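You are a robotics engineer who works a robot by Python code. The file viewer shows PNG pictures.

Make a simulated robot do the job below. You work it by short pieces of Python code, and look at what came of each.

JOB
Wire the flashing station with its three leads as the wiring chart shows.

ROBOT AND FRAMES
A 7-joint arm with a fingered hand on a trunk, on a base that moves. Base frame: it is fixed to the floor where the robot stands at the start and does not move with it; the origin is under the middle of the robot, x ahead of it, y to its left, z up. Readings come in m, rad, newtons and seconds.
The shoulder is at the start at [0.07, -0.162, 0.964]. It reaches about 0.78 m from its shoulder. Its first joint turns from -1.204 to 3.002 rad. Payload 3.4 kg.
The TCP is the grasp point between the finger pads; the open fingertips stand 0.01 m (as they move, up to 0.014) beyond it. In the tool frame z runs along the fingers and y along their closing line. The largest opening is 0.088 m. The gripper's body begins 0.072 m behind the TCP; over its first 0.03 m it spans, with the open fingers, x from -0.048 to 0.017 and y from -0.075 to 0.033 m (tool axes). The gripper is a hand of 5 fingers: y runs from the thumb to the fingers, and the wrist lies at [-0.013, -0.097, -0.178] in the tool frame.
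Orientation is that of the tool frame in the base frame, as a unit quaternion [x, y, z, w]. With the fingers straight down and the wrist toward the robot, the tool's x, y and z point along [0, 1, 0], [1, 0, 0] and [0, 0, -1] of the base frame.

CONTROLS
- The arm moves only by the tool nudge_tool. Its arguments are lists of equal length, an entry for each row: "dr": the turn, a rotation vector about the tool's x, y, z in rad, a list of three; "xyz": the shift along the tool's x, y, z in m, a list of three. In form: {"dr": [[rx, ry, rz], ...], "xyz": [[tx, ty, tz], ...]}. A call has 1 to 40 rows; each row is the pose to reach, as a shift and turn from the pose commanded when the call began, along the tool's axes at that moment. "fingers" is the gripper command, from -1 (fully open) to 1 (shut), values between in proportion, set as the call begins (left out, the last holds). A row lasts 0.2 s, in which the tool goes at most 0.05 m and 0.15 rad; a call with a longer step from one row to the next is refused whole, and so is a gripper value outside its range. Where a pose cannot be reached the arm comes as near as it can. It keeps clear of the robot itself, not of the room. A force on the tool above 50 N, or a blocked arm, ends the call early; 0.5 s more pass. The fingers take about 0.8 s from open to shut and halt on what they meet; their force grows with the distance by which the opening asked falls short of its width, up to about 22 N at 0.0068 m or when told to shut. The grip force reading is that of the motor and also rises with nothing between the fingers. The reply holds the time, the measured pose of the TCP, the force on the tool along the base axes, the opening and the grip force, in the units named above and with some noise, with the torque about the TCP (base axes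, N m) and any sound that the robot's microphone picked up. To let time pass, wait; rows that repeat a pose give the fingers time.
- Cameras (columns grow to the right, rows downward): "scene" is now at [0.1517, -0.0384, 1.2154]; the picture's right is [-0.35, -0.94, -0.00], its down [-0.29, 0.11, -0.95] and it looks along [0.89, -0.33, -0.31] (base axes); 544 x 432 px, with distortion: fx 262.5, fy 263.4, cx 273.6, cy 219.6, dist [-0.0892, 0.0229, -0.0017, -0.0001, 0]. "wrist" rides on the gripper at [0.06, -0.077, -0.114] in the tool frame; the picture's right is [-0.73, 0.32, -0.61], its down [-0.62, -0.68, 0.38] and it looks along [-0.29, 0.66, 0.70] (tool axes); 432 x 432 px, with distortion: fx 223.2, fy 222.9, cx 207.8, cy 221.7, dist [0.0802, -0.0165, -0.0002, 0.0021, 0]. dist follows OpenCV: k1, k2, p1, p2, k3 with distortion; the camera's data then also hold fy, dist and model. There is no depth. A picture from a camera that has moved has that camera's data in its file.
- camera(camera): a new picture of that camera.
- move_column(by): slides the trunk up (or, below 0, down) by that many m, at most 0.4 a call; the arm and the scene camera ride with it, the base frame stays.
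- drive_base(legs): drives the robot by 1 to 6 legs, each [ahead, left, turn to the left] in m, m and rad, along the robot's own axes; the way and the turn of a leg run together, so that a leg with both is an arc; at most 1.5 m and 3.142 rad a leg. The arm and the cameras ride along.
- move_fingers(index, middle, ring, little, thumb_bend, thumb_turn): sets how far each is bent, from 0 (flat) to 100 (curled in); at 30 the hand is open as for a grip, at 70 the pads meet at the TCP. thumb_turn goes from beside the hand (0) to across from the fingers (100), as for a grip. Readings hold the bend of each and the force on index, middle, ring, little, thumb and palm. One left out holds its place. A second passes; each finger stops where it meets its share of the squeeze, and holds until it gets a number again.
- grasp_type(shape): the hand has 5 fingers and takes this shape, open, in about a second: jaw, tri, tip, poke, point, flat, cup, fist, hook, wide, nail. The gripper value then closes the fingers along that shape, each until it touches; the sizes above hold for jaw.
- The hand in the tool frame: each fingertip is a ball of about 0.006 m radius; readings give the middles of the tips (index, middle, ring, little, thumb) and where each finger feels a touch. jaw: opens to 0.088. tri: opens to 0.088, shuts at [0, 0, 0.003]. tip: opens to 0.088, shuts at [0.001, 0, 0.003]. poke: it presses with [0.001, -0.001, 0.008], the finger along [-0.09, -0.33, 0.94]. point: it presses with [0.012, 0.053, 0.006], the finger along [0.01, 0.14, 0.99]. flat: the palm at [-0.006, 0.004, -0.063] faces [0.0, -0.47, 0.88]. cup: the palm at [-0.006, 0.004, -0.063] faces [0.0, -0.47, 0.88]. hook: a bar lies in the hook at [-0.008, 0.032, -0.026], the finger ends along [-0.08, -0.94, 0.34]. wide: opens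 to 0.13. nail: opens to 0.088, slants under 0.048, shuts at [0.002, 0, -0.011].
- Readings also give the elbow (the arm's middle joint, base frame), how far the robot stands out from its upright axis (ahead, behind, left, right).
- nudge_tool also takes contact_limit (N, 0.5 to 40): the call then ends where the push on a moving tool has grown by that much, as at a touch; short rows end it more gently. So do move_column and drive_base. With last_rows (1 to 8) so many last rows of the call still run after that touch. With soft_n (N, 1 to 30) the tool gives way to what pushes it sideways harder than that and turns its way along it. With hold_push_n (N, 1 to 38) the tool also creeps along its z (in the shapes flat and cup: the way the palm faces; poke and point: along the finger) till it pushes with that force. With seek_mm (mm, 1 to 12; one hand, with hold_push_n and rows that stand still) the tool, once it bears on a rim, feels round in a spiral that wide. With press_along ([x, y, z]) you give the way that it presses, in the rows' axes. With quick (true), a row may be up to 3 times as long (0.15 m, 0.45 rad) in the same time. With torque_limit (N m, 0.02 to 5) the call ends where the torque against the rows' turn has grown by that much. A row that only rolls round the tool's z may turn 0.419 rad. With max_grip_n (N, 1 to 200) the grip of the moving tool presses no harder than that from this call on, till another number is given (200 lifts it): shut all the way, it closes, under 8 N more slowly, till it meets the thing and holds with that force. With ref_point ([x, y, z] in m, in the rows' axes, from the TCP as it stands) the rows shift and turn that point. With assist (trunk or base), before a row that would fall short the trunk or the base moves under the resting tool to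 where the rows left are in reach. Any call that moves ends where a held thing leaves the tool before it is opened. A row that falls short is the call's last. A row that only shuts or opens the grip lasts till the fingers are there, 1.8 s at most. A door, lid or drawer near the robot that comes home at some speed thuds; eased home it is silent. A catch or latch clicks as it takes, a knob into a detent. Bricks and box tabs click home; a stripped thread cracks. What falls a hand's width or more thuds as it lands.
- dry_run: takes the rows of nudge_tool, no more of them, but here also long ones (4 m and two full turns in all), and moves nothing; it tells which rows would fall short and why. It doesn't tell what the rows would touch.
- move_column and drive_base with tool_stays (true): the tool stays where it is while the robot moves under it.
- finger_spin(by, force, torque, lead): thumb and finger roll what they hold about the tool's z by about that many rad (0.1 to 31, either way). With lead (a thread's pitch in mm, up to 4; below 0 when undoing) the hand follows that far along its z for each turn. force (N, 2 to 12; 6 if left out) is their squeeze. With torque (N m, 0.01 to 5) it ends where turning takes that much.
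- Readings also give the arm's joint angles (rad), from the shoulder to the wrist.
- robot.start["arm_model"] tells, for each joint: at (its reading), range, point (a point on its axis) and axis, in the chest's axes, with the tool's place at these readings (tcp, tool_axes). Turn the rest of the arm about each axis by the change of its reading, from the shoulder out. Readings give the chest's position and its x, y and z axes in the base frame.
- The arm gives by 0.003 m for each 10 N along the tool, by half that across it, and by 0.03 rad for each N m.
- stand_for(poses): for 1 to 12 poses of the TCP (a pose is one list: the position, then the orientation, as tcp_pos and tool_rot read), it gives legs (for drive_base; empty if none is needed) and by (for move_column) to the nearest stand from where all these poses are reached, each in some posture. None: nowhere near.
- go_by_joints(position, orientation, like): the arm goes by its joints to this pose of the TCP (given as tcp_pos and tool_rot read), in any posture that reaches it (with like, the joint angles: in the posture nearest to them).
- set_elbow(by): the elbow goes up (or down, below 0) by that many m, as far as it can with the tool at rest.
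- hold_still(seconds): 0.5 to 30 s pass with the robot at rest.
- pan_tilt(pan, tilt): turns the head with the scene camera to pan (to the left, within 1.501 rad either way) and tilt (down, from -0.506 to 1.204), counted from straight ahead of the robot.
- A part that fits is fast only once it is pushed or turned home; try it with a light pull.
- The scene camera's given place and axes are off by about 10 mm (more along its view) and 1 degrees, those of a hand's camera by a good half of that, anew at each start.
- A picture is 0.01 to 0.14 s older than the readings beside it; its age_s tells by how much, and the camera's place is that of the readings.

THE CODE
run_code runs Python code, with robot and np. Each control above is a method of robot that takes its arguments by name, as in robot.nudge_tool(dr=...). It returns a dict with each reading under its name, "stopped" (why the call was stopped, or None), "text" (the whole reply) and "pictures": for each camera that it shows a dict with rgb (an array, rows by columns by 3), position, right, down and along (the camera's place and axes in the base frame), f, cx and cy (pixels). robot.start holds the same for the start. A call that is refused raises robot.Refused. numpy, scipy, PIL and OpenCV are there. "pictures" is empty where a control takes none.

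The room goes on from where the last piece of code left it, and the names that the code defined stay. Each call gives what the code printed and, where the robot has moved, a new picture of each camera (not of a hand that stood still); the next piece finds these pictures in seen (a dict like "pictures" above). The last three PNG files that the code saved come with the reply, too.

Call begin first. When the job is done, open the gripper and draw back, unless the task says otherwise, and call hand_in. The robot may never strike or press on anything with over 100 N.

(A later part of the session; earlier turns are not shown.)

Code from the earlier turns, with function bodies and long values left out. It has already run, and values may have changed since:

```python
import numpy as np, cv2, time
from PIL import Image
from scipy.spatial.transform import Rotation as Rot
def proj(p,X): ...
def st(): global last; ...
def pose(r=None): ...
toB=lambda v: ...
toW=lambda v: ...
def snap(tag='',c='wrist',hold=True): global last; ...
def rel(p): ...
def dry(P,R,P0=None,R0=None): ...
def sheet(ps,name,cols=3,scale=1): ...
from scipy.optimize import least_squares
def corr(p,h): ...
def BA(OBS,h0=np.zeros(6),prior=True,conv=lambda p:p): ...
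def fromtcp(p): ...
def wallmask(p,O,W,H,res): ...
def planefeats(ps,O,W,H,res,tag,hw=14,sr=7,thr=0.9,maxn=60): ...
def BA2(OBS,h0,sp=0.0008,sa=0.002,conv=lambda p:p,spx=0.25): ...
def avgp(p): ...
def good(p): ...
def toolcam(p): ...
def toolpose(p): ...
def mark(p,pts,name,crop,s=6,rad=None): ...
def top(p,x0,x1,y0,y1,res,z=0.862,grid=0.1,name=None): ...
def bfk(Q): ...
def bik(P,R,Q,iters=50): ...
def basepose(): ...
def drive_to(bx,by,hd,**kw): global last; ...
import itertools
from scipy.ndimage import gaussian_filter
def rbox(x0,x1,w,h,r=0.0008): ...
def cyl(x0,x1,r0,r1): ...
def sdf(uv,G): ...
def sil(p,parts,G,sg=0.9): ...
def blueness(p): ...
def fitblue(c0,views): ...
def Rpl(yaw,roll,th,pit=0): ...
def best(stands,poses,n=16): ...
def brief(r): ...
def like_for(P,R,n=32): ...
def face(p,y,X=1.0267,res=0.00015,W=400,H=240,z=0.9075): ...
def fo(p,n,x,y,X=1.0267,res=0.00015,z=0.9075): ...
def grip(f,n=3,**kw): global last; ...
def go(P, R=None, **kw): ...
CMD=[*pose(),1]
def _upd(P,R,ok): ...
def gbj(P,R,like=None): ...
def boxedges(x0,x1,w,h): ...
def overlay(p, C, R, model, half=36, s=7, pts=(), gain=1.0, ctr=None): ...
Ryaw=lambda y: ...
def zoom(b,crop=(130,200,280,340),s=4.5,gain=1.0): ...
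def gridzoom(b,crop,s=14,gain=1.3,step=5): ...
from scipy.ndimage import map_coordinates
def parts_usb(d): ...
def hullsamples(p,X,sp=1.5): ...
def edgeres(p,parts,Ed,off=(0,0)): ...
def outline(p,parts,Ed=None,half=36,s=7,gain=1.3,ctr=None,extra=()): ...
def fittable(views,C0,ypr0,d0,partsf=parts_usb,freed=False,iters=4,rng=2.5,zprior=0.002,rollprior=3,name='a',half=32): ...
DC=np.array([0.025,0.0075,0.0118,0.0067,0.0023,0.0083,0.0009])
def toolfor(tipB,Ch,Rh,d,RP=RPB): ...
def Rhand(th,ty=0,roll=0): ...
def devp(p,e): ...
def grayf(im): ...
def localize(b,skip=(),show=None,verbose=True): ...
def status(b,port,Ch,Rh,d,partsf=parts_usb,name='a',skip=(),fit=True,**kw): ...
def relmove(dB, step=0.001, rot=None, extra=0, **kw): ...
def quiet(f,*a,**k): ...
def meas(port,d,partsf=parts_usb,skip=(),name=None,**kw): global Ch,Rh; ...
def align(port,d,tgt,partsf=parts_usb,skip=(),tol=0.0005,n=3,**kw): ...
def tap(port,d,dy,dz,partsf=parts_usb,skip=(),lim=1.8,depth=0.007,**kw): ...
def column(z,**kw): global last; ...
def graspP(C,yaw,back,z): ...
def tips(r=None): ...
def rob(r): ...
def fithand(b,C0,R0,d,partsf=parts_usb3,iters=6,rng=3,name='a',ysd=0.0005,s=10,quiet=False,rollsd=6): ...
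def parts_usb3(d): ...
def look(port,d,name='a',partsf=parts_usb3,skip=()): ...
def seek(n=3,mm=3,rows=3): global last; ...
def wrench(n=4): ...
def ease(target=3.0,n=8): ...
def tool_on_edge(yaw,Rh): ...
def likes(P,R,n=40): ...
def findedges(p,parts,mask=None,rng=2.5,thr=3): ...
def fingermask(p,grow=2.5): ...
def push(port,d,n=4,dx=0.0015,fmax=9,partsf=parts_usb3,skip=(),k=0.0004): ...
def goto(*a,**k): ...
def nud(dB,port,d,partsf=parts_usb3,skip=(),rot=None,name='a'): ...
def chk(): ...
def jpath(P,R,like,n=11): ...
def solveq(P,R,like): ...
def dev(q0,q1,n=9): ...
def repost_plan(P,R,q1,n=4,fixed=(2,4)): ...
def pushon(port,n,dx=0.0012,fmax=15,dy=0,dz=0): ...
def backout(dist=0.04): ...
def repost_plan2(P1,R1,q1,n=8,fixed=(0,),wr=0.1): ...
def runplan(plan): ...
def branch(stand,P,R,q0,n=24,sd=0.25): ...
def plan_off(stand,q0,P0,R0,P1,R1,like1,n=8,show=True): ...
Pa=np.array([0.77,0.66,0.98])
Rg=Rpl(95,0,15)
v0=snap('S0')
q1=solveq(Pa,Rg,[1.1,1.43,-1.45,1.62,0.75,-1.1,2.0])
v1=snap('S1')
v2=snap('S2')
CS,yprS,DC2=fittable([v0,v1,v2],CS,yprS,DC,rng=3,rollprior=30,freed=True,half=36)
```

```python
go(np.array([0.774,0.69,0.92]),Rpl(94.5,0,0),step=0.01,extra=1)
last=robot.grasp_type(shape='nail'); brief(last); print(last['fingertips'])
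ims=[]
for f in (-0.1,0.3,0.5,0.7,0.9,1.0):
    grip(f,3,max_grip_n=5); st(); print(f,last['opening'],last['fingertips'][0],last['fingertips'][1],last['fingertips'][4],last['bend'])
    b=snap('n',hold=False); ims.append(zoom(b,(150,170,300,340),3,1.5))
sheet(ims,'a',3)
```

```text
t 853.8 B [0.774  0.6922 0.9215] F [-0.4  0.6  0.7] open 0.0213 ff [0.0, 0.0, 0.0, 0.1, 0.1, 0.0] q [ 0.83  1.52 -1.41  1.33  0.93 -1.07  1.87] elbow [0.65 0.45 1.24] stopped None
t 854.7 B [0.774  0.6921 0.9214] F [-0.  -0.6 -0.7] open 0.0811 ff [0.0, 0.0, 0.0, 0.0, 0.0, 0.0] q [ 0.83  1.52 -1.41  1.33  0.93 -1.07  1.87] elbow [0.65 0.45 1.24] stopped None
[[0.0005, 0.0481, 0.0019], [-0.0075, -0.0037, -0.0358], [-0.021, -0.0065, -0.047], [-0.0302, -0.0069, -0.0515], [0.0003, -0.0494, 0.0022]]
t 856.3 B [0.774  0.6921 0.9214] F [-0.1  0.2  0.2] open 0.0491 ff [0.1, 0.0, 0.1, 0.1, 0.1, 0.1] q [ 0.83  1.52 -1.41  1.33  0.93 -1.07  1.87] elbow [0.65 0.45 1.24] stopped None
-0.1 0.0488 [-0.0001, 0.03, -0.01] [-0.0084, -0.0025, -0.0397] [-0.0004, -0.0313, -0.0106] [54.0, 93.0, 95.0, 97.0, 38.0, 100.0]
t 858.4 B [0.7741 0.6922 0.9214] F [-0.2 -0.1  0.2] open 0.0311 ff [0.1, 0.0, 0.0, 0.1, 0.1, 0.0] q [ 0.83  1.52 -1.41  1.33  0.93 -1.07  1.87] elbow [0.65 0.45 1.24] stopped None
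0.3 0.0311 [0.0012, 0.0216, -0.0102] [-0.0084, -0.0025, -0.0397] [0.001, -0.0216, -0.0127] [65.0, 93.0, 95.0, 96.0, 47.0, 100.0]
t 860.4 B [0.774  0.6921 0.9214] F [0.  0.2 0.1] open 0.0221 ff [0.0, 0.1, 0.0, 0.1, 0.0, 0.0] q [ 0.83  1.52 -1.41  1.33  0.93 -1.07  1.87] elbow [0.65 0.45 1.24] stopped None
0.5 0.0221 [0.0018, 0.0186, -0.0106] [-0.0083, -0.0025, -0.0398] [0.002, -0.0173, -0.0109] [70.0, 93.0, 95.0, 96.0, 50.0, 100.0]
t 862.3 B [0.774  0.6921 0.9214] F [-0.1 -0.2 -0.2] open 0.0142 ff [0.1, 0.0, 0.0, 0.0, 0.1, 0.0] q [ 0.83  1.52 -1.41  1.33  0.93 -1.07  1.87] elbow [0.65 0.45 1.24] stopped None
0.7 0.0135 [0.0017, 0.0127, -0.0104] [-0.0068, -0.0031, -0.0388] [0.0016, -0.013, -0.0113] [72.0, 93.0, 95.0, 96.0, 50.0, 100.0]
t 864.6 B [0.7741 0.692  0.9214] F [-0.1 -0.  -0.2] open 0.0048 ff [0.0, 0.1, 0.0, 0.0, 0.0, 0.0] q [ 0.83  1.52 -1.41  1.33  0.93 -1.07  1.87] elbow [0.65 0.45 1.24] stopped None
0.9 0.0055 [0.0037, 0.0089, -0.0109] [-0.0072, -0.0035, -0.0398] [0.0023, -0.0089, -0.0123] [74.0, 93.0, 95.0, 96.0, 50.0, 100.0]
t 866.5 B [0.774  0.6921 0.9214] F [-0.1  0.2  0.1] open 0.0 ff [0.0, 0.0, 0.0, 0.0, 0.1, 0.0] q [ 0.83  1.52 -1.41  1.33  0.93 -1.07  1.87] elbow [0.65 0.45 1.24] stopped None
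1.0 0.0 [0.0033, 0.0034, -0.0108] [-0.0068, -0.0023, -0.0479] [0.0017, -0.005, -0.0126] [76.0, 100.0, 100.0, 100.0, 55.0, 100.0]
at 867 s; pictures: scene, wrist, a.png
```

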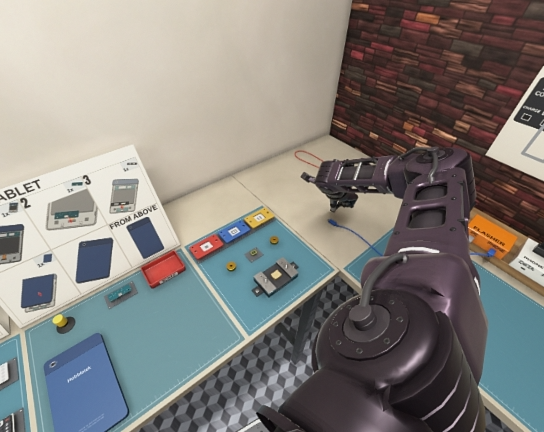

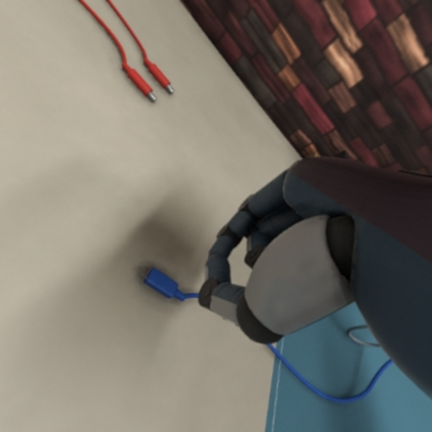

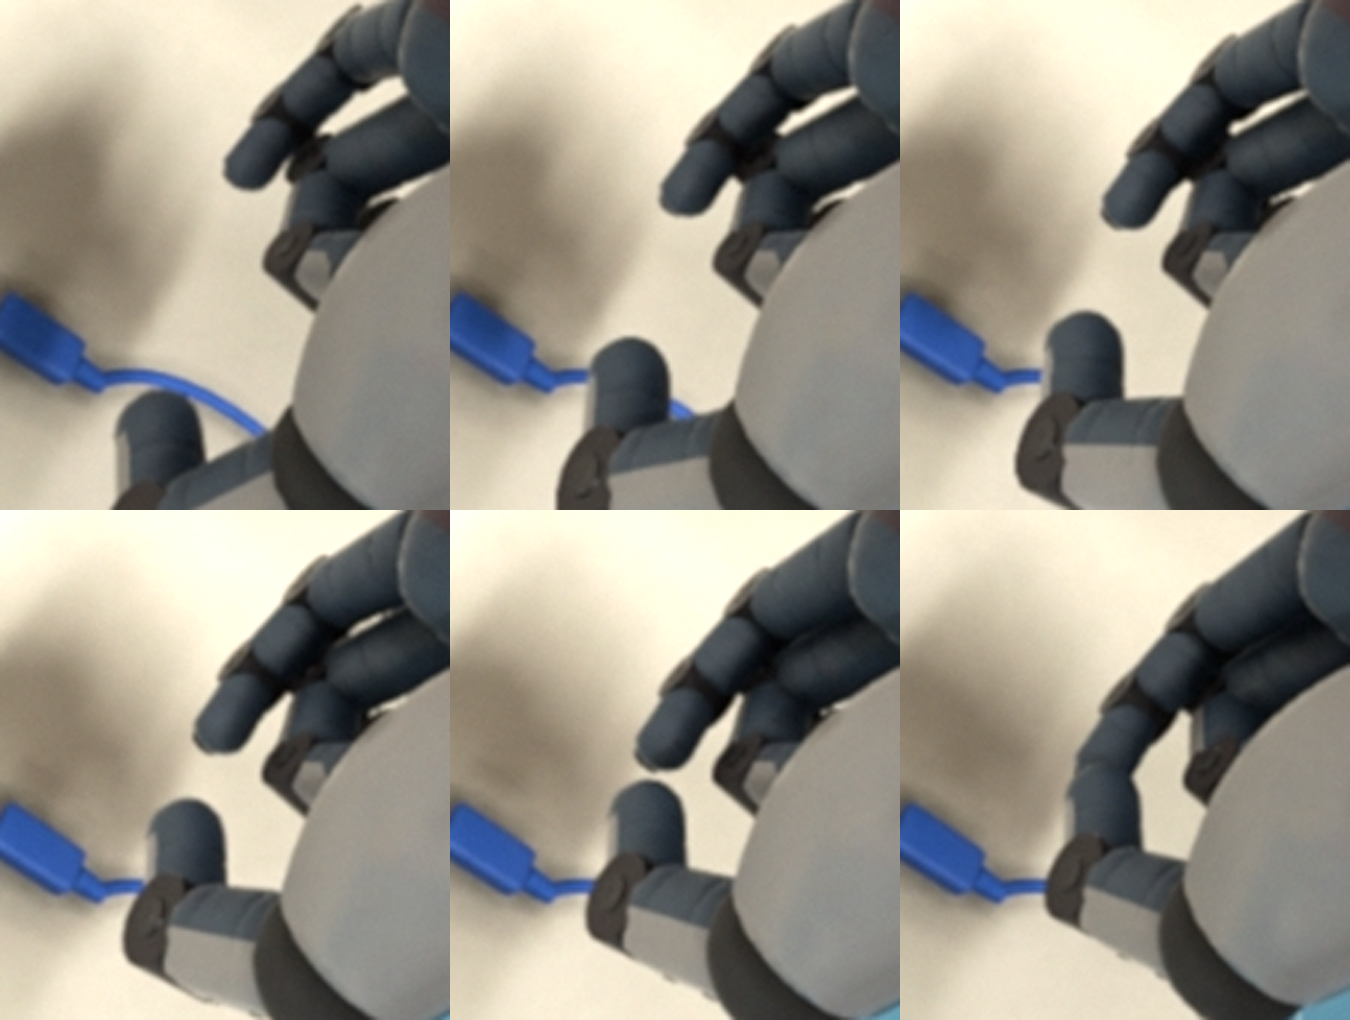

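```python
grip(0.45,4,max_grip_n=200); st(); ft=np.array(last['fingertips']); mid=(ft[0]+ft[4])/2; print(mid)
yS=94.5; CS=np.array([0.7721,0.7054,0.864]); Rg=Rpl(yS,0,0)
Pg=graspP(CS,yS,0.0145,0.868)-toB(Rg@mid); print(Pg)
go(Pg+[0,0,0.025],Rg,step=0.008,extra=2); v3=snap('S3')
C,ypr,_=fittable([v3],CS,(yS,2,90),DC2,rng=3,rollprior=5,zprior=0.0005)
print(toB(pose()[0])-Pg)
```

```text
t 868.5 B [0.774  0.6921 0.9214] F [-0.2 -0.1  0. ] open 0.0248 ff [0.0, 0.0, 0.0, 0.0, 0.1, 0.0] q [ 0.83  1.52 -1.41  1.33  0.93 -1.07  1.87] elbow [0.65 0.45 1.24] stopped None
[ 0.0019 -0.0004 -0.0113]
[0.7738 0.6891 0.8567]
t 870.5 B [0.773  0.6897 0.8809] F [0.1 0.2 0.1] open 0.0248 ff [0.0, 0.0, 0.0, 0.0, 0.1, 0.1] q [ 0.77  1.44 -1.44  1.23  0.92 -0.98  1.92] elbow [0.63 0.46 1.22] stopped None
C [0.7731 0.704  0.8638] ypr [93.3291  1.357  92.6734] dims [24.4069  7.3866 12.1572  6.5799  2.2218  8.5325  0.894 ] off [-0.3  0.2]
[-0.001   0.0008  0.0243]
at 871 s; pictures: scene, wrist, a.png
```

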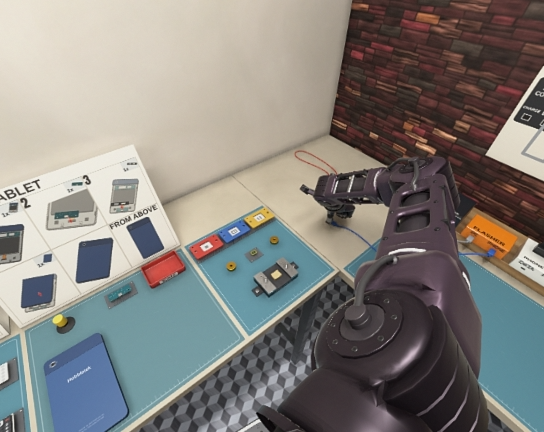

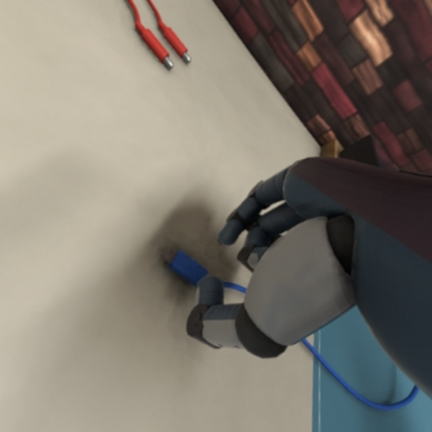

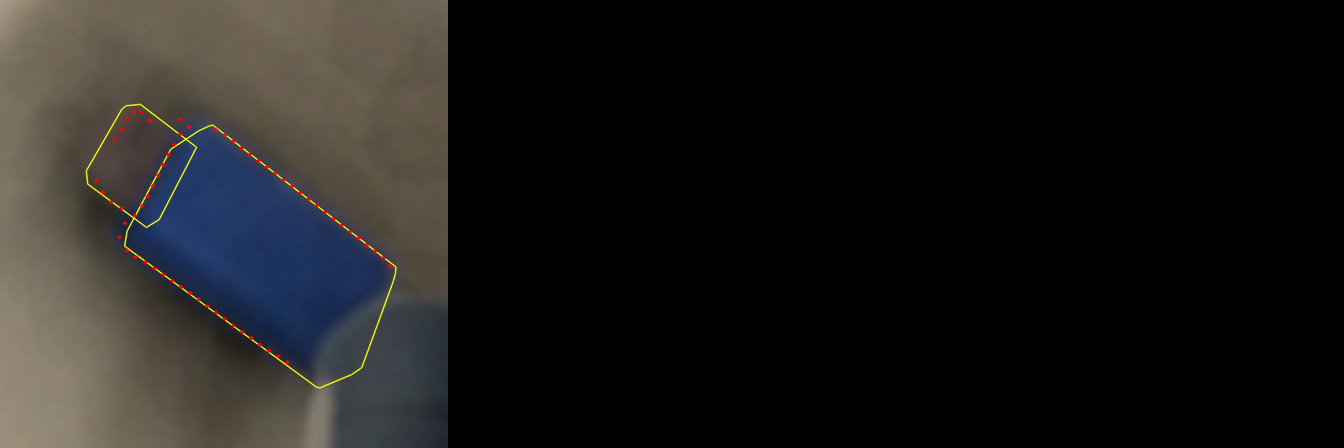

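```python
CS=np.array([0.7727,0.7046,0.864]); Pg=graspP(CS,yS,0.0145,0.868)-toB(Rg@mid)
go(Pg+[0,0,0.008],Rg,step=0.004,contact_limit=2)
go(Pg+[0,0,-0.004],Rg,step=0.001,contact_limit=2,extra=1); st(); print(last['fingertips'])
b1=snap('S4')
last=robot.nudge_tool(dr=[[0,0,0]]*3,xyz=[[0,0,0]]*3,hold_push_n=3); brief(last)
last=robot.nudge_tool(dr=[[0,0,0]]*6,xyz=[[0,0,0]]*6,fingers=1.0,max_grip_n=5,hold_push_n=3); brief(last); print(last['fingertips'])
b2=snap('S5')
sheet([zoom(x,(160,200,280,340),6,1.8) for x in (b1,b2)],'a',2)
```

```text
t 872.6 B [0.7736 0.6878 0.8645] F [ 0.1 -0.2  0.9] open 0.0248 ff [0.0, 0.1, 0.1, 0.0, 0.1, 0.1] q [ 0.74  1.4  -1.45  1.18  0.91 -0.94  1.93] elbow [0.63 0.47 1.21] stopped None
t 875.5 B [0.7746 0.6895 0.856 ] F [-0.1  0.6  1.3] open 0.0245 ff [1.5, 0.0, 0.0, 0.0, 0.0, 0.0] q [ 0.72  1.38 -1.45  1.15  0.91 -0.92  1.94] elbow [0.62 0.47 1.2 ] stopped stopped in row 12: the force on the tool changed by as much as was asked; the commanded pose now lies on the row's line, as far along as the tool got
   >> touch: [[0.0046, 0.0143, -0.0037], -, -, -, -]
   >> stopped in row 12: the force on the tool changed by as much as was asked; the commanded pose now lies on the row's line, as far along as the tool got
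[[0.0019, 0.0179, -0.0103], [-0.0068, -0.0032, -0.0388], [-0.0212, -0.0065, -0.0474], [-0.0297, -0.0069, -0.0522], [0.0021, -0.0186, -0.0118]]
t 877.3 B [0.7747 0.6897 0.8557] F [0.8 0.2 2. ] open 0.0241 ff [2.2, 0.0, 0.1, 0.0, 0.1, 0.0] q [ 0.72  1.38 -1.45  1.14  0.91 -0.92  1.94] elbow [0.63 0.47 1.2 ] stopped None
   >> touch: [[0.0047, 0.0154, -0.0041], -, -, -, -]
t 879.7 B [0.775  0.689  0.8551] F [0.3 0.1 3. ] open 0.0087 ff [6.2, 0.1, 0.1, 0.0, 4.8, 0.1] q [ 0.72  1.38 -1.45  1.14  0.91 -0.92  1.94] elbow [0.63 0.47 1.2 ] stopped None
   >> touch: [[0.0024, 0.0062, -0.0082], -, -, -, [0.0018, -0.0088, -0.0103]]
[[0.0032, 0.008, -0.0104], [-0.0073, -0.0026, -0.0481], [-0.0208, -0.0051, -0.0534], [-0.0305, -0.006, -0.0577], [0.0023, -0.0127, -0.0119]]
at 880 s; pictures: scene, wrist, a.png
```

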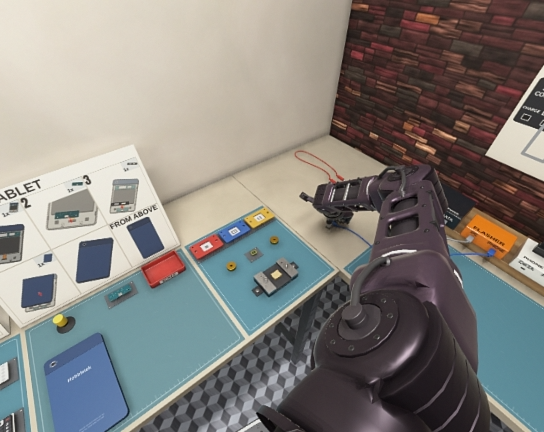

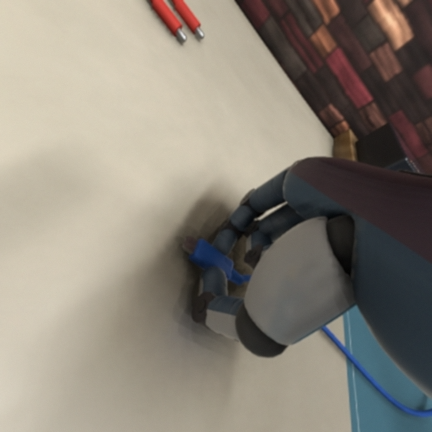

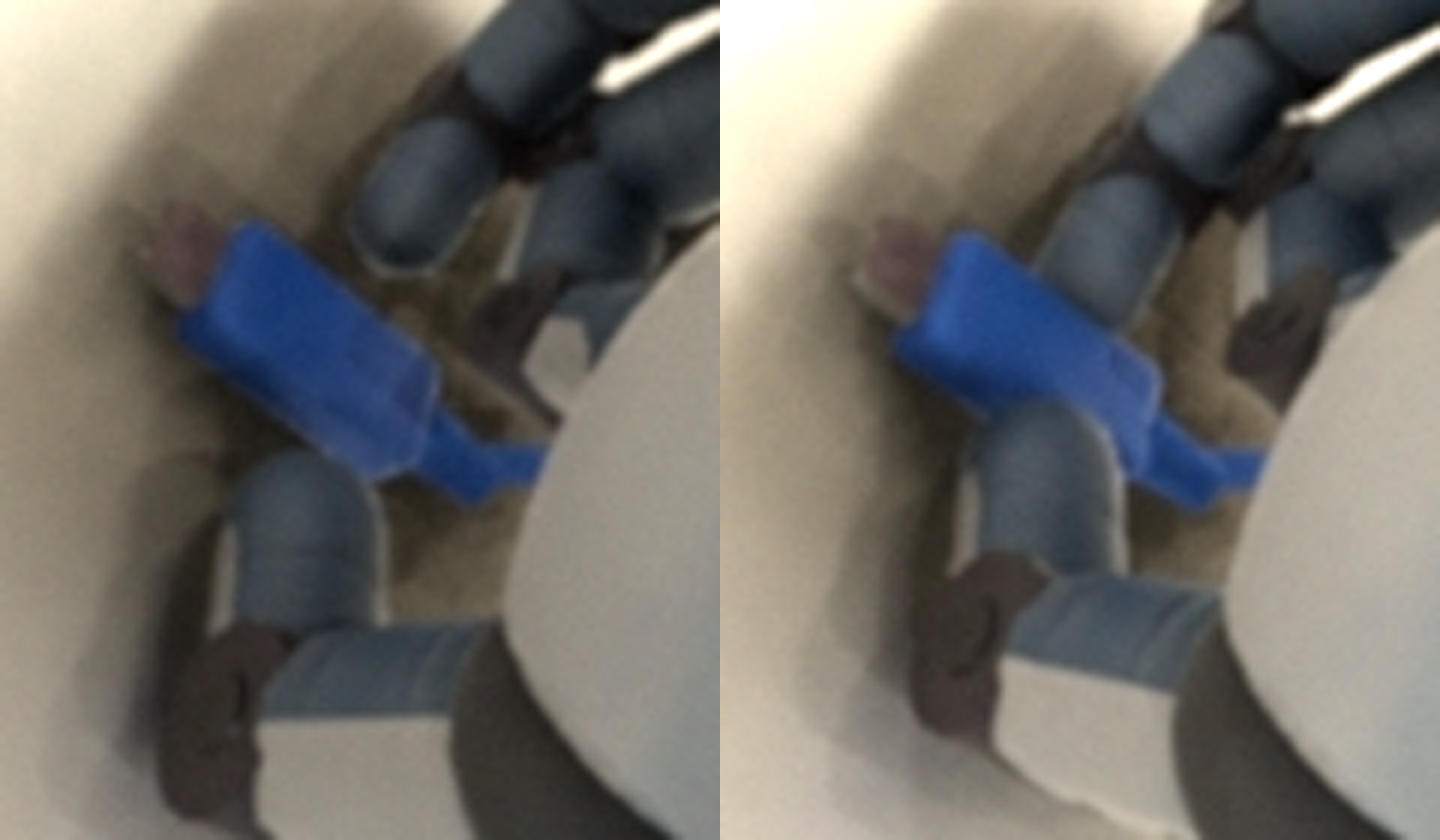

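```python
CMD[:]=[*pose(),1]
relmove([0,0,0.02],step=0.005,extra=1); st(); print(last['fingertips'][0],last['fingertips'][4],last['touch'])
b=snap('S6')
def fithand2(b,C0,R0,d,partsf=parts_usb,iters=6,rng=3,name='a',sd=(10,12,12),psd=(0.01,0.0007,0.003),s=10,show=True):
    # general in-hand fit; the pinch point is expected on the plug's axis (psd: along tool-frame y and across)
    tc=toolcam(b); m=fingermask(b); r=b['r']; ft=np.array(r['fingertips'])
    mid=(ft[0]+ft[1])/4+ft[4]/2 if r['shape']=='tri' else (ft[0]+ft[4])/2
    T=r.get('touch')
    if T and T[4] is not None and T[0] is not None:
        f_=[np.array(t) for t in T[:2] if t is not None]; mid=0.4*mid+0.3*(np.mean(f_,0)+T[4])
    x=np.r_[C0,0,0,0.]
    def mkR(x): return R0@Rot.from_rotvec(x[3:6]*50).as_matrix()
    def mk(x): R=mkR(x); return [x[:3]+P@R.T for P in partsf(d)]
    def perp(x):
        a=mkR(x)[:,0]; v=mid-x[:3]; al=v@a; v=v-al*a; n=np.cross(a,[0,1,0]); n/=np.linalg.norm(n); return al,v[1],-v@n
    for it in range(iters):
        Ed=findedges(tc,mk(x),m,rng if it<3 else 1.75,thr=4)
        def res(x):
            al,vy,vn=perp(x); e=edgeres(tc,mk(x),Ed)/0.6
            return np.r_[rob(e) if it>1 else e/1.5,vy/psd[1],vn/psd[2],np.degrees(x[3:6]*50)/np.array(sd)]
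        so=least_squares(res,x,x_scale=0.001); x=so.x
    R=mkR(x); Cv=np.linalg.inv(so.jac.T@so.jac); a=R[:,0]
    if show: print('C',np.round(x[:3]*1000,1),'theta',round(np.degrees(np.arctan2(a[2],a[0])),1),'toward +y',round(np.degrees(np.arcsin(a[1])),1),'wide axis',np.round(R[:,2],2),'pinch (along, y, above axis) mm',np.round(np.array(perp(x))*1000,1),'sd',np.round(np.sqrt(np.diag(Cv))*[1e3,1e3,1e3,2865,2865,2865],1),'rms',round(np.sqrt(np.mean(edgeres(tc,mk(x),Ed)**2)),2))
    if name: Image.fromarray(outline(tc,mk(x),Ed,half=40,s=s)).save(name+'.png')
    return x[:3],R
DS=np.array([24.6,7.2,12.0,6.6,2.3,8.4,0.9])/1000
Ch,Rh=fithand2(b,np.array([0.017,-0.002,-0.009]),Rhand(0,0,75),DS,rng=4,sd=(25,12,12))
```

```text
t 881.5 B [0.7726 0.6893 0.8727] F [ 0.3 -0.5 -0.1] open 0.008 ff [3.7, 0.0, 0.0, 0.0, 3.7, 0.0] q [ 0.74  1.42 -1.43  1.21  0.91 -0.96  1.93] elbow [0.63 0.47 1.21] stopped None
   >> touch: [[0.0026, 0.0039, -0.0099], -, -, -, [0.002, -0.008, -0.0105]]
[0.0032, 0.0077, -0.0101] [0.0023, -0.0127, -0.0119] [[0.0034, 0.0041, -0.01], None, None, None, [0.0021, -0.0082, -0.0108]]
C [15.4 -2.5 -7.5] theta 7.9 toward +y 1.8 wide axis [ 0.03 -1.    0.01] pinch (along, y, above axis) mm [-13.    0.3   1.4] sd [0.4 0.6 0.9 3.8 2.1 2.2] rms 0.39
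at 883 s; pictures: scene, wrist, a.png
```

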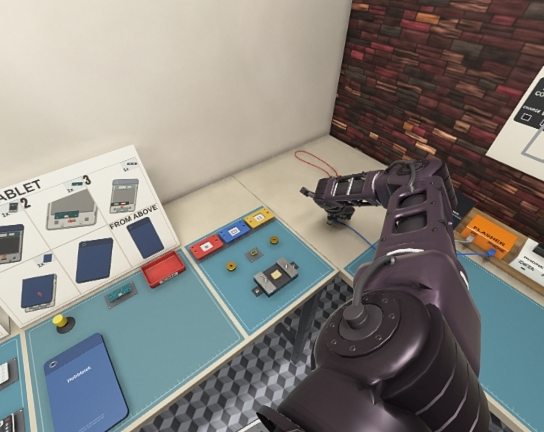

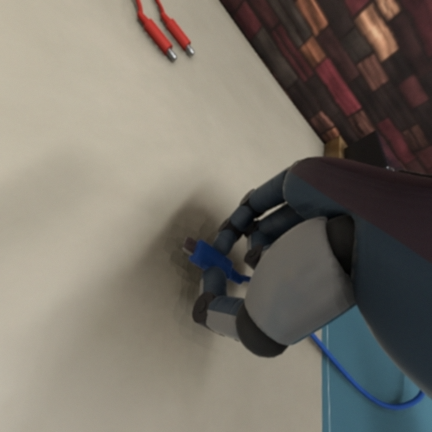

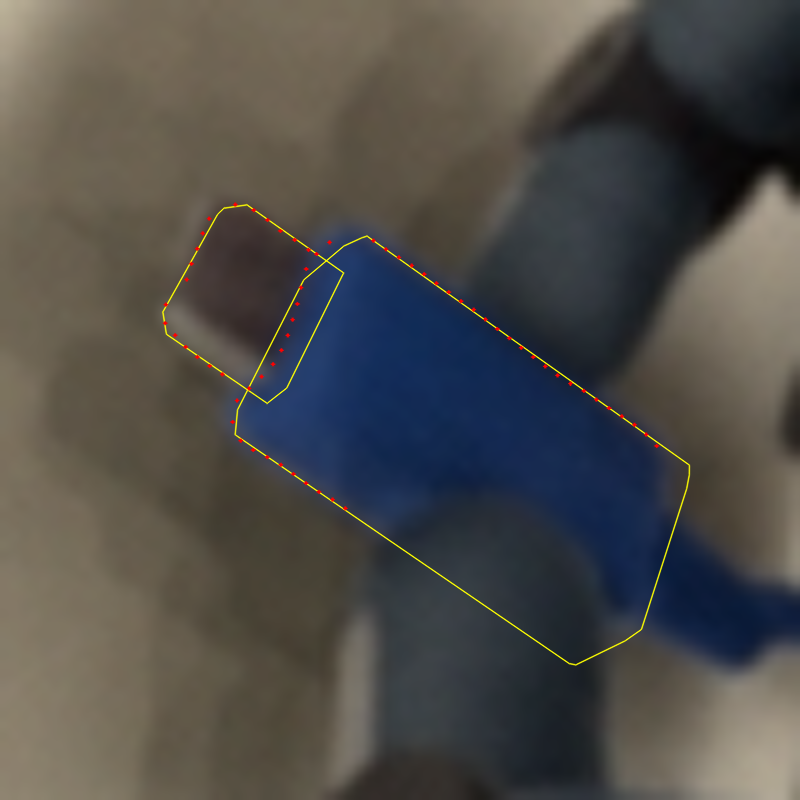

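```python
grip(1.0,3,max_grip_n=8); st(); print(last['fingertips'][0],last['fingertips'][4],last['touch'])
go(np.array([0.755,0.66,0.91]),Rpl(90,0,8),step=0.008,astep=0.04,extra=1)
b=snap('S7'); Ch,Rh=fithand2(b,Ch+[0.001,0,0],Rh,DS,rng=3,sd=(15,12,12),name='b')
go(np.array([0.74,0.58,0.935]),Rpl(75,0,10),step=0.008,astep=0.04,extra=1); chk()
b=snap('S8'); Ch,Rh=fithand2(b,Ch,Rh,DS,rng=4,sd=(15,20,12))
```

```text
t 883.4 B [0.7729 0.6893 0.8726] F [ 0.1 -0.  -0.3] open 0.0065 ff [7.2, 0.1, 0.0, 0.0, 7.2, 0.1] q [ 0.74  1.42 -1.43  1.21  0.91 -0.96  1.93] elbow [0.63 0.47 1.21] stopped None
   >> touch: [[0.0025, 0.0037, -0.0096], -, -, -, [0.0022, -0.0077, -0.0101]]
[0.003, 0.0079, -0.0102] [0.003, -0.0136, -0.011] [[0.0015, 0.0043, -0.0093], None, None, None, [0.0035, -0.0091, -0.0105]]
t 885.8 B [0.756  0.6608 0.9108] F [ 1.   0.1 -0.4] open 0.007 ff [7.5, 0.0, 0.0, 0.0, 7.8, 0.1] q [ 0.71  1.63 -1.44  1.56  0.82 -0.97  2.25] elbow [0.65 0.42 1.26] stopped None
   >> touch: [[0.0034, 0.0046, -0.0101], -, -, -, [0.0027, -0.0085, -0.0115]]
C [15.4 -0.5 -7.1] theta 7.3 toward +y 6.8 wide axis [ 0.13 -0.99 -0.08] pinch (along, y, above axis) mm [-13.3   0.2   2.1] sd [0.4 0.7 1.  2.6 1.9 2.3] rms 0.47
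t 889.1 B [0.741  0.5801 0.9353] F [-0.7 -0.4  0.1] open 0.0065 ff [7.4, 0.0, 0.0, 0.0, 7.3, 0.0] q [ 0.67  1.82 -1.5   1.86  0.82 -1.11  2.62] elbow [0.66 0.39 1.3 ] stopped None
   >> touch: [[0.0022, 0.0039, -0.0104], -, -, -, [0.0013, -0.0085, -0.0114]]
   ff [7.3, 0.0, 0.0, 0.0, 7.2, 0.1] open 0.0065 F [-0.1  0.1 -0. ]
C [14.8 -0.3 -5.8] theta 15.2 toward +y 11.6 wide axis [ 0.19 -0.98  0.08] pinch (along, y, above axis) mm [-13.6   0.7   1.3] sd [0.4 0.8 1.  6.1 2.2 2.9] rms 0.62
at 890 s; pictures: scene, wrist, b.png, a.png
```

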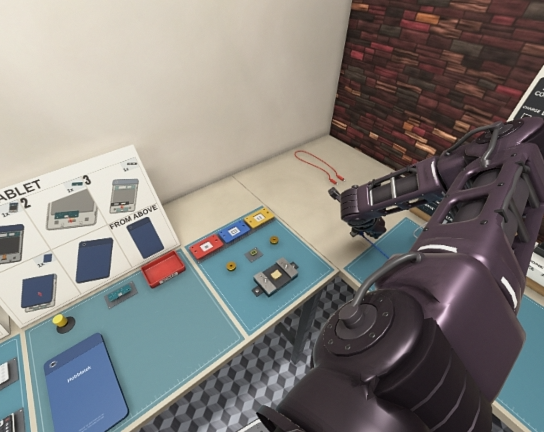

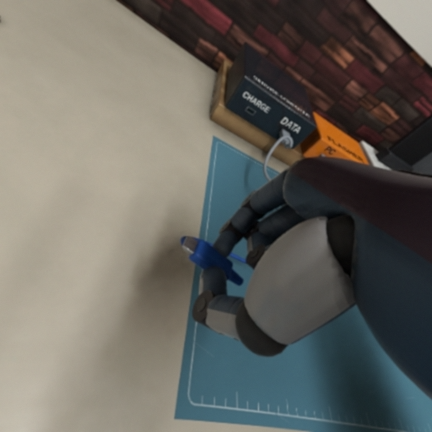

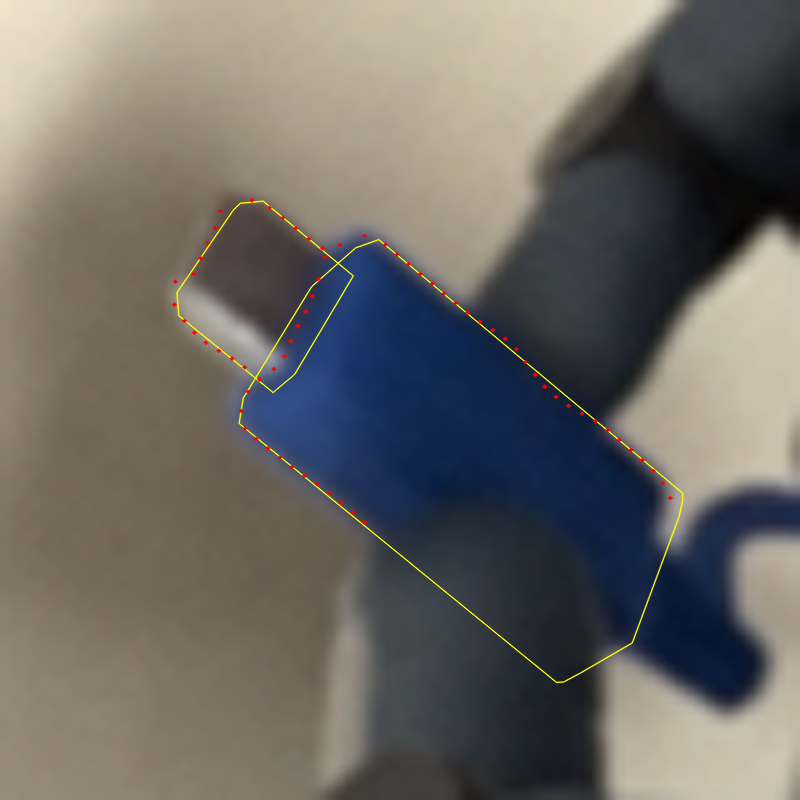

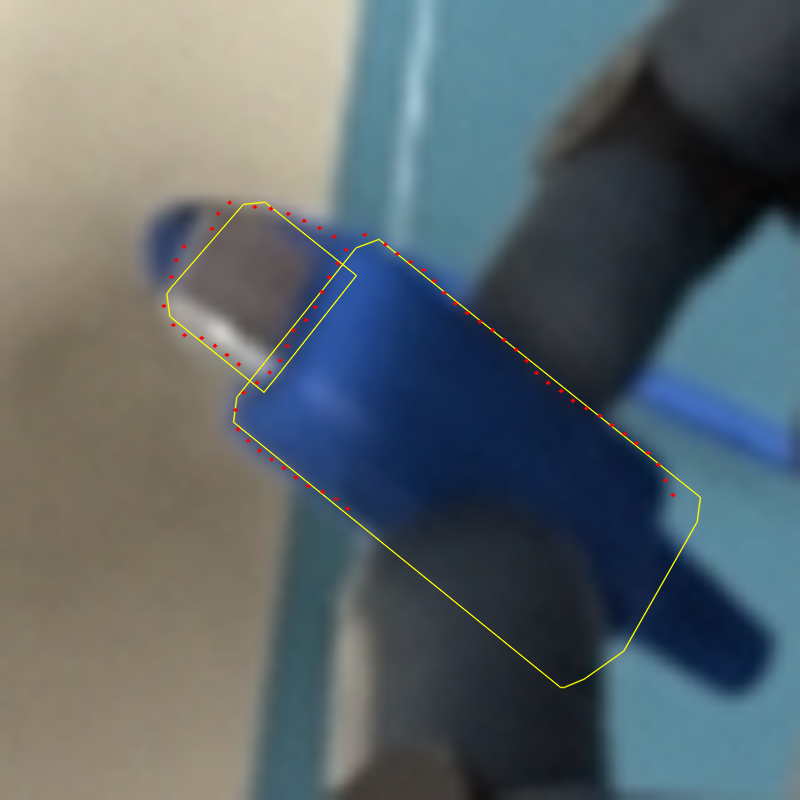

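```python
way=[(np.array([0.735,0.45,0.945]),Rpl(55,0,10)),(np.array([0.76,0.30,0.945]),Rpl(30,0,10)),(np.array([0.82,0.20,0.93]),Rpl(10,0,10))]
for P_,R_ in way:
    t=dry(toW(P_),R_).split('\n')[0]; print(t)
    if not t.startswith('every'): break
    go(P_,R_,step=0.01,astep=0.04,extra=1)
chk(); b=snap('S9')
Ch,Rh=fithand2(b,Ch,Rh,DS,rng=4,sd=(15,20,12))
```

```text
every row is in reach
t 893.4 B [0.7359 0.4489 0.9443] F [-0.2  0.1  0. ] open 0.0065 ff [7.3, 0.0, 0.1, 0.0, 7.3, 0.1] q [ 0.66  2.02 -1.74  2.1   0.82 -1.08  3.01] elbow [0.65 0.34 1.35] stopped None
   >> touch: [[0.0021, 0.0044, -0.0094], -, -, -, [0.002, -0.0084, -0.0112]]
every row is in reach
t 897.7 B [0.758  0.3001 0.9458] F [ 0.4 -0.  -0.3] open 0.0065 ff [7.2, 0.0, 0.0, 0.0, 7.2, 0.0] q [ 1.    2.28 -2.15  2.02  0.92 -1.04  2.99] elbow [0.63 0.25 1.35] stopped None
   >> touch: [[0.0019, 0.0032, -0.0099], -, -, -, [0.0023, -0.0068, -0.011]]
every row is in reach
t 900.6 B [0.8208 0.2013 0.9287] F [-0.4  0.4  0.7] open 0.0065 ff [7.2, 0.1, 0.1, 0.0, 7.1, 0.0] q [ 1.13  2.27 -2.37  1.57  1.27 -0.87  2.77] elbow [0.63 0.23 1.33] stopped None
   >> touch: [[0.0014, 0.0046, -0.0094], -, -, -, [0.0021, -0.0078, -0.0101]]
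   ff [7.2, 0.0, 0.0, 0.0, 7.2, 0.0] open 0.0065 F [ 0.  -0.4 -0.3]
C [15.7 -1.3 -6.9] theta 10.9 toward +y 6.8 wide axis [ 0.14 -0.98 -0.13] pinch (along, y, above axis) mm [-13.6   0.7   1.1] sd [0.4 0.8 1.  2.7 2.  2.3] rms 0.6
at 902 s; pictures: scene, wrist, a.png
```

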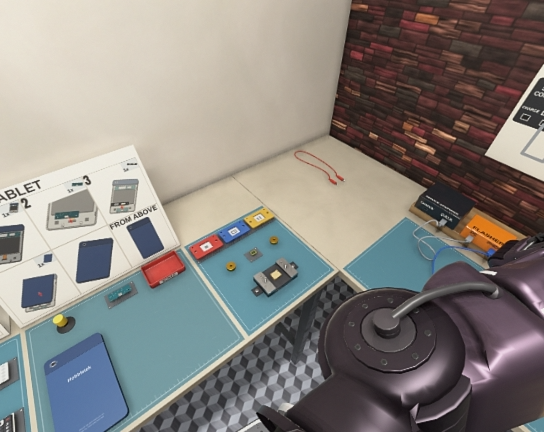

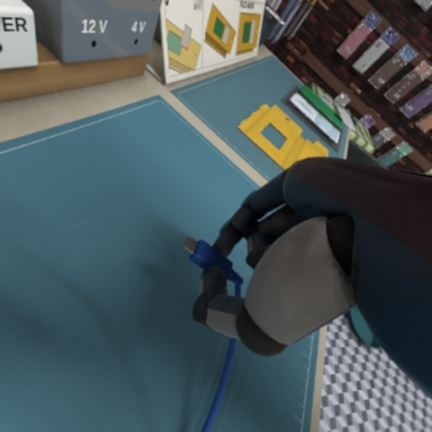

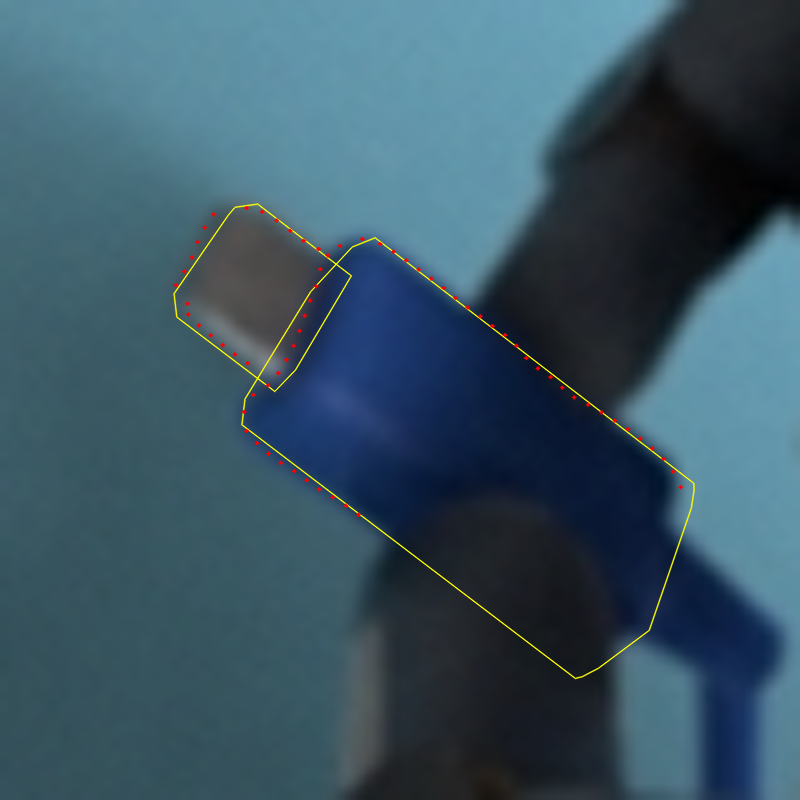

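```python
def rbox2(x0,x1,w,h,r,f):
    pts=[]
    for x,ins in ((x0,f),(x0+0.3*f,0.3*f),(x0+f,0),(x1-f,0),(x1-0.3*f,0.3*f),(x1,f)):
        for a in np.linspace(0,np.pi/2,4):
            for sy,sz in itertools.product((1,-1),(1,-1)):
                rr=max(r-ins,1e-5); pts.append([x,sy*(w/2-max(r,ins)+rr*np.cos(a)),sz*(h/2-max(r,ins)+rr*np.sin(a))])
    return np.array(pts)
def parts_c(d):
    L,w,hh,Lt,wt,ht,r,Lb,rb0,rb1=d
    return [rbox2(-L,0,w,hh,r,0.0008),rbox2(-0.001,Lt,wt,ht,min(wt/2*0.9,0.001),0.0004),cyl(-L-Lb,-L+0.0005,rb1,rb0)]
D0=np.array([24.6,7.0,12.2,6.6,2.4,8.4,2.0,10,3.0,2.2])/1000
C,ypr,D1=fittable([v0,v1,v2],np.array([0.7722,0.7052,0.8638]),(94.5,0,90),D0,partsf=parts_c,rng=2.5,rollprior=3,zprior=0.0004,freed=True,half=42,iters=5)
```

```text
C [0.7726 0.7056 0.8639] ypr [95.1274  0.7825 89.5121] dims [24.696   7.4486 12.4646  6.6905  2.3522  8.9843  1.7179 10.      3.      2.2   ] off [-0.8  0.1 -0.  -0.   0.8  0.3]
at 902 s; pictures: a.png
```

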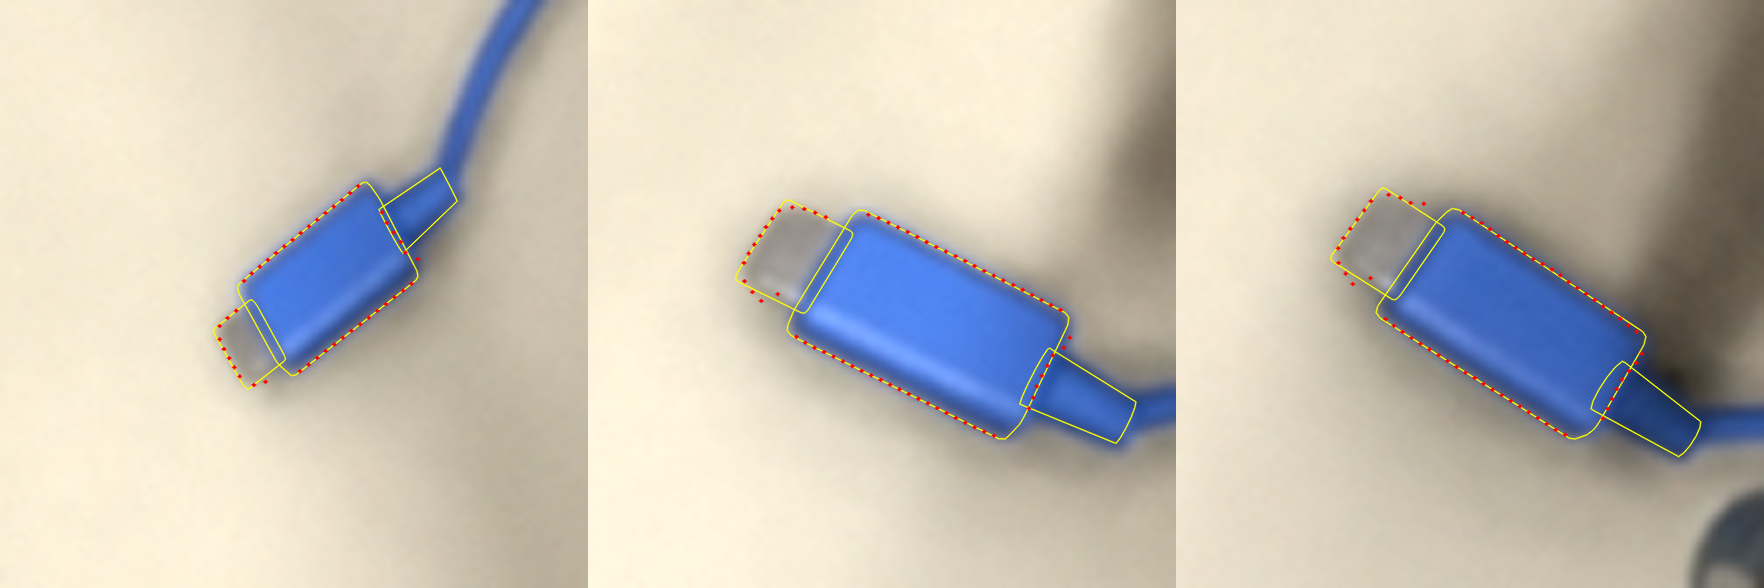

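```python
DS=np.array([24.7,7.4,12.4,6.7,2.4,8.6,1.7,10,3.0,2.2])/1000
def fe2(p,parts,mask=None,rng=2.5,thr=3):
    # parts: body, metal tip, boot. Blue or red parts by colour, the metal by brightness too
    rgb=np.asarray(p['rgb']).astype(float); im=gaussian_filter(rgb,(0.5,0.5,0)); res=[]
    g_=np.sqrt(im+2)*14
    ts=np.arange(-rng-1,rng+1.01,0.25); H=[proj(p,X) for X in parts]
    for k,X in enumerate(parts):
        S=hullsamples(p,X)
        if k==0: S=S[(sdf(H[1],S[:,5:7])>1.0)&(sdf(H[2],S[:,5:7])>1.5)]
        if k>0: S=S[sdf(H[0],S[:,5:7])>1.5]
        if mask is not None and len(S): S=S[mask[np.clip(S[:,6].round().astype(int),0,431),np.clip(S[:,5].round().astype(int),0,431)]==0]
        for i,j,t,nx,ny,u,v in S:
            pr=np.mean([np.stack([map_coordinates(g_[...,c],[v+ts*ny+o*nx,u+ts*nx-o*ny],order=1) for c in range(3)],1) for o in (-1,0,1)],0)
            gr=np.linalg.norm(pr[6:]-pr[:-6],axis=1)/1.5; tt=ts[3:-3]
            m=(gr*np.exp(-tt**2/(2*(1.2*rng)**2))).argmax()
            if m==0 or m==len(tt)-1 or gr[m]<thr: continue
            w_=np.clip(gr-0.7*gr[m],0,None)*(np.abs(tt-tt[m])<1.3); t0=(w_*tt).sum()/w_.sum()
            res.append((k,i,j,t,nx,ny,u+t0*nx,v+t0*ny,min(1,gr[m]/12)))
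    return np.array(res)
def fmask2(b):
    tc=toolcam(b); r=b['r']; ft=np.array(r['fingertips'])
    if r['shape']!='nail': return fingermask(b)
    m=np.zeros((432,432),np.uint8); u,v=proj(tc,ft[4]); cv2.line(m,(int(u),int(v)),(int(u)+2,int(v)+35),1,29)
    cv2.fillPoly(m,[np.array([[243,300],[247,275],[262,250],[300,220],[432,150],[432,432],[240,432]])],1); return m
def pinch(b):
    r=b['r']; ft=np.array(r['fingertips'])
    mid=(ft[0]+ft[1])/4+ft[4]/2 if r['shape']=='tri' else (ft[0]+ft[4])/2
    T=r.get('touch')
    if T and T[4] is not None and T[0] is not None:
        f_=[np.array(t) for t in T[:2] if t is not None]; mid=0.4*mid+0.3*(np.mean(f_,0)+T[4])
    return mid
def fh3(b,C0,R0,d,partsf,iters=6,rng=3,name='a',sd=(10,12,12),psd=(0.0007,0.002),s=10,show=True,mask=None):
    tc=toolcam(b); m=fmask2(b); mid=pinch(b)
    if mask is not None: m=m|mask
    x=np.r_[C0,0,0,0.]
    def mkR(x): return R0@Rot.from_rotvec(x[3:6]*50).as_matrix()
    PP=partsf(d)
    def mk(x): R=mkR(x); return [x[:3]+P@R.T for P in PP]
    def perp(x):
        a=mkR(x)[:,0]; v=mid-x[:3]; al=v@a; v=v-al*a; n=np.cross(a,[0,1,0]); n/=np.linalg.norm(n); return al,v[1],-v@n
    for it in range(iters):
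        Ed=fe2(tc,mk(x),m,rng if it<3 else 1.75,thr=3)
        def res(x):
            al,vy,vn=perp(x); e=edgeres(tc,mk(x),Ed)/0.5
            return np.r_[rob(e) if it>1 else e/1.5,vy/psd[0],vn/psd[1],np.degrees(x[3:6]*50)/np.array(sd)]
        so=least_squares(res,x,x_scale=0.001); x=so.x
    R=mkR(x); Cv=np.linalg.inv(so.jac.T@so.jac); a=R[:,0]; e=edgeres(tc,mk(x),Ed); sc=(Ed[:,8]*np.exp(-e**2/0.5)).sum()
    if show: print('C',np.round(x[:3]*1000,1),'th',round(np.degrees(np.arctan2(a[2],a[0])),1),'ty',round(np.degrees(np.arcsin(a[1])),1),'wide',np.round(R[:,2],2),'pinch',np.round(np.array(perp(x))*1000,1),'sd',np.round(np.sqrt(np.diag(Cv))*[1e3,1e3,1e3,2865,2865,2865],1),'rms',round(np.sqrt(np.mean(e**2)),2),'n',len(e),'score',round(sc,1))
    if name: Image.fromarray(outline(tc,mk(x),Ed,half=45,s=s)).save(name+'.png')
    return x[:3],R,sc
outs=[]
for th in (-12,0,12):
    for ro in (65,90,110):
        R0=Rhand(th,5,ro); C0=pinch(b)+R0[:,0]*0.0135+[0,0,0.001]
        outs.append(fh3(b,C0,R0,DS,parts_c,name=None,sd=(15,15,15)))
Ch,Rh,_=max(outs,key=lambda o:o[2]); Ch,Rh,_=fh3(b,Ch,Rh,DS,parts_c,sd=(15,15,15))
```

```text
C [14.7  3.1 -8.8] th 8.2 ty 23.7 wide [ 0.4  -0.73 -0.55] pinch [-13.4   0.    0. ] sd [0.7 0.9 1.2 1.6 3.3 1.2] rms 0.78 n 52 score 21.9
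C [14.2 -1.4 -8.9] th -3.6 ty 10.1 wide [ 0.19 -0.95  0.24] pinch [-11.6   1.2   2.4] sd [0.4 0.8 1.  5.8 2.3 3.3] rms 0.98 n 55 score 21.3
C [15.5  1.5 -8.4] th -2.3 ty 17.4 wide [ 0.3  -0.93  0.22] pinch [-13.4   0.3   2.7] sd [ 0.6  1.1  1.4 10.6  2.7  5.5] rms 0.86 n 47 score 16.4
C [16.5 -3.  -9.1] th 1.4 ty -1.0 wide [-0.01 -0.98 -0.19] pinch [-14.1   0.6   1.2] sd [0.4 0.7 0.9 2.  1.2 0.9] rms 0.29 n 69 score 55.2
C [16.6 -3.1 -9.2] th 1.3 ty -1.1 wide [-0.01 -0.98 -0.19] pinch [-14.1   0.6   1.1] sd [0.4 0.7 0.9 1.9 1.  1.1] rms 0.29 n 68 score 54.7
C [16.5 -2.9 -8.9] th 1.6 ty -0.9 wide [-0.01 -0.98 -0.18] pinch [-14.    0.5   1.3] sd [0.4 0.7 0.9 1.9 0.8 1.3] rms 0.29 n 69 score 55.3
C [16.6 -3.1 -9.1] th 1.4 ty -1.0 wide [-0.01 -0.98 -0.19] pinch [-14.1   0.6   1.1] sd [0.4 0.7 0.9 1.9 1.3 0.9] rms 0.29 n 68 score 54.5
C [16.6 -3.1 -9.1] th 1.4 ty -1.0 wide [-0.01 -0.98 -0.19] pinch [-14.1   0.6   1.1] sd [0.4 0.7 0.9 1.8 1.1 1.1] rms 0.3 n 69 score 55.1
C [16.5 -2.9 -8.9] th 1.6 ty -0.8 wide [-0.01 -0.98 -0.18] pinch [-14.    0.5   1.3] sd [0.4 0.7 0.9 1.9 0.9 1.3] rms 0.29 n 69 score 55.3
C [16.5 -3.  -9. ] th 1.5 ty -1.0 wide [-0.01 -0.98 -0.19] pinch [-14.1   0.5   1.2] sd [0.4 0.7 0.9 1.9 1.1 1.1] rms 0.29 n 69 score 55.2
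at 902 s; pictures: a.png
```

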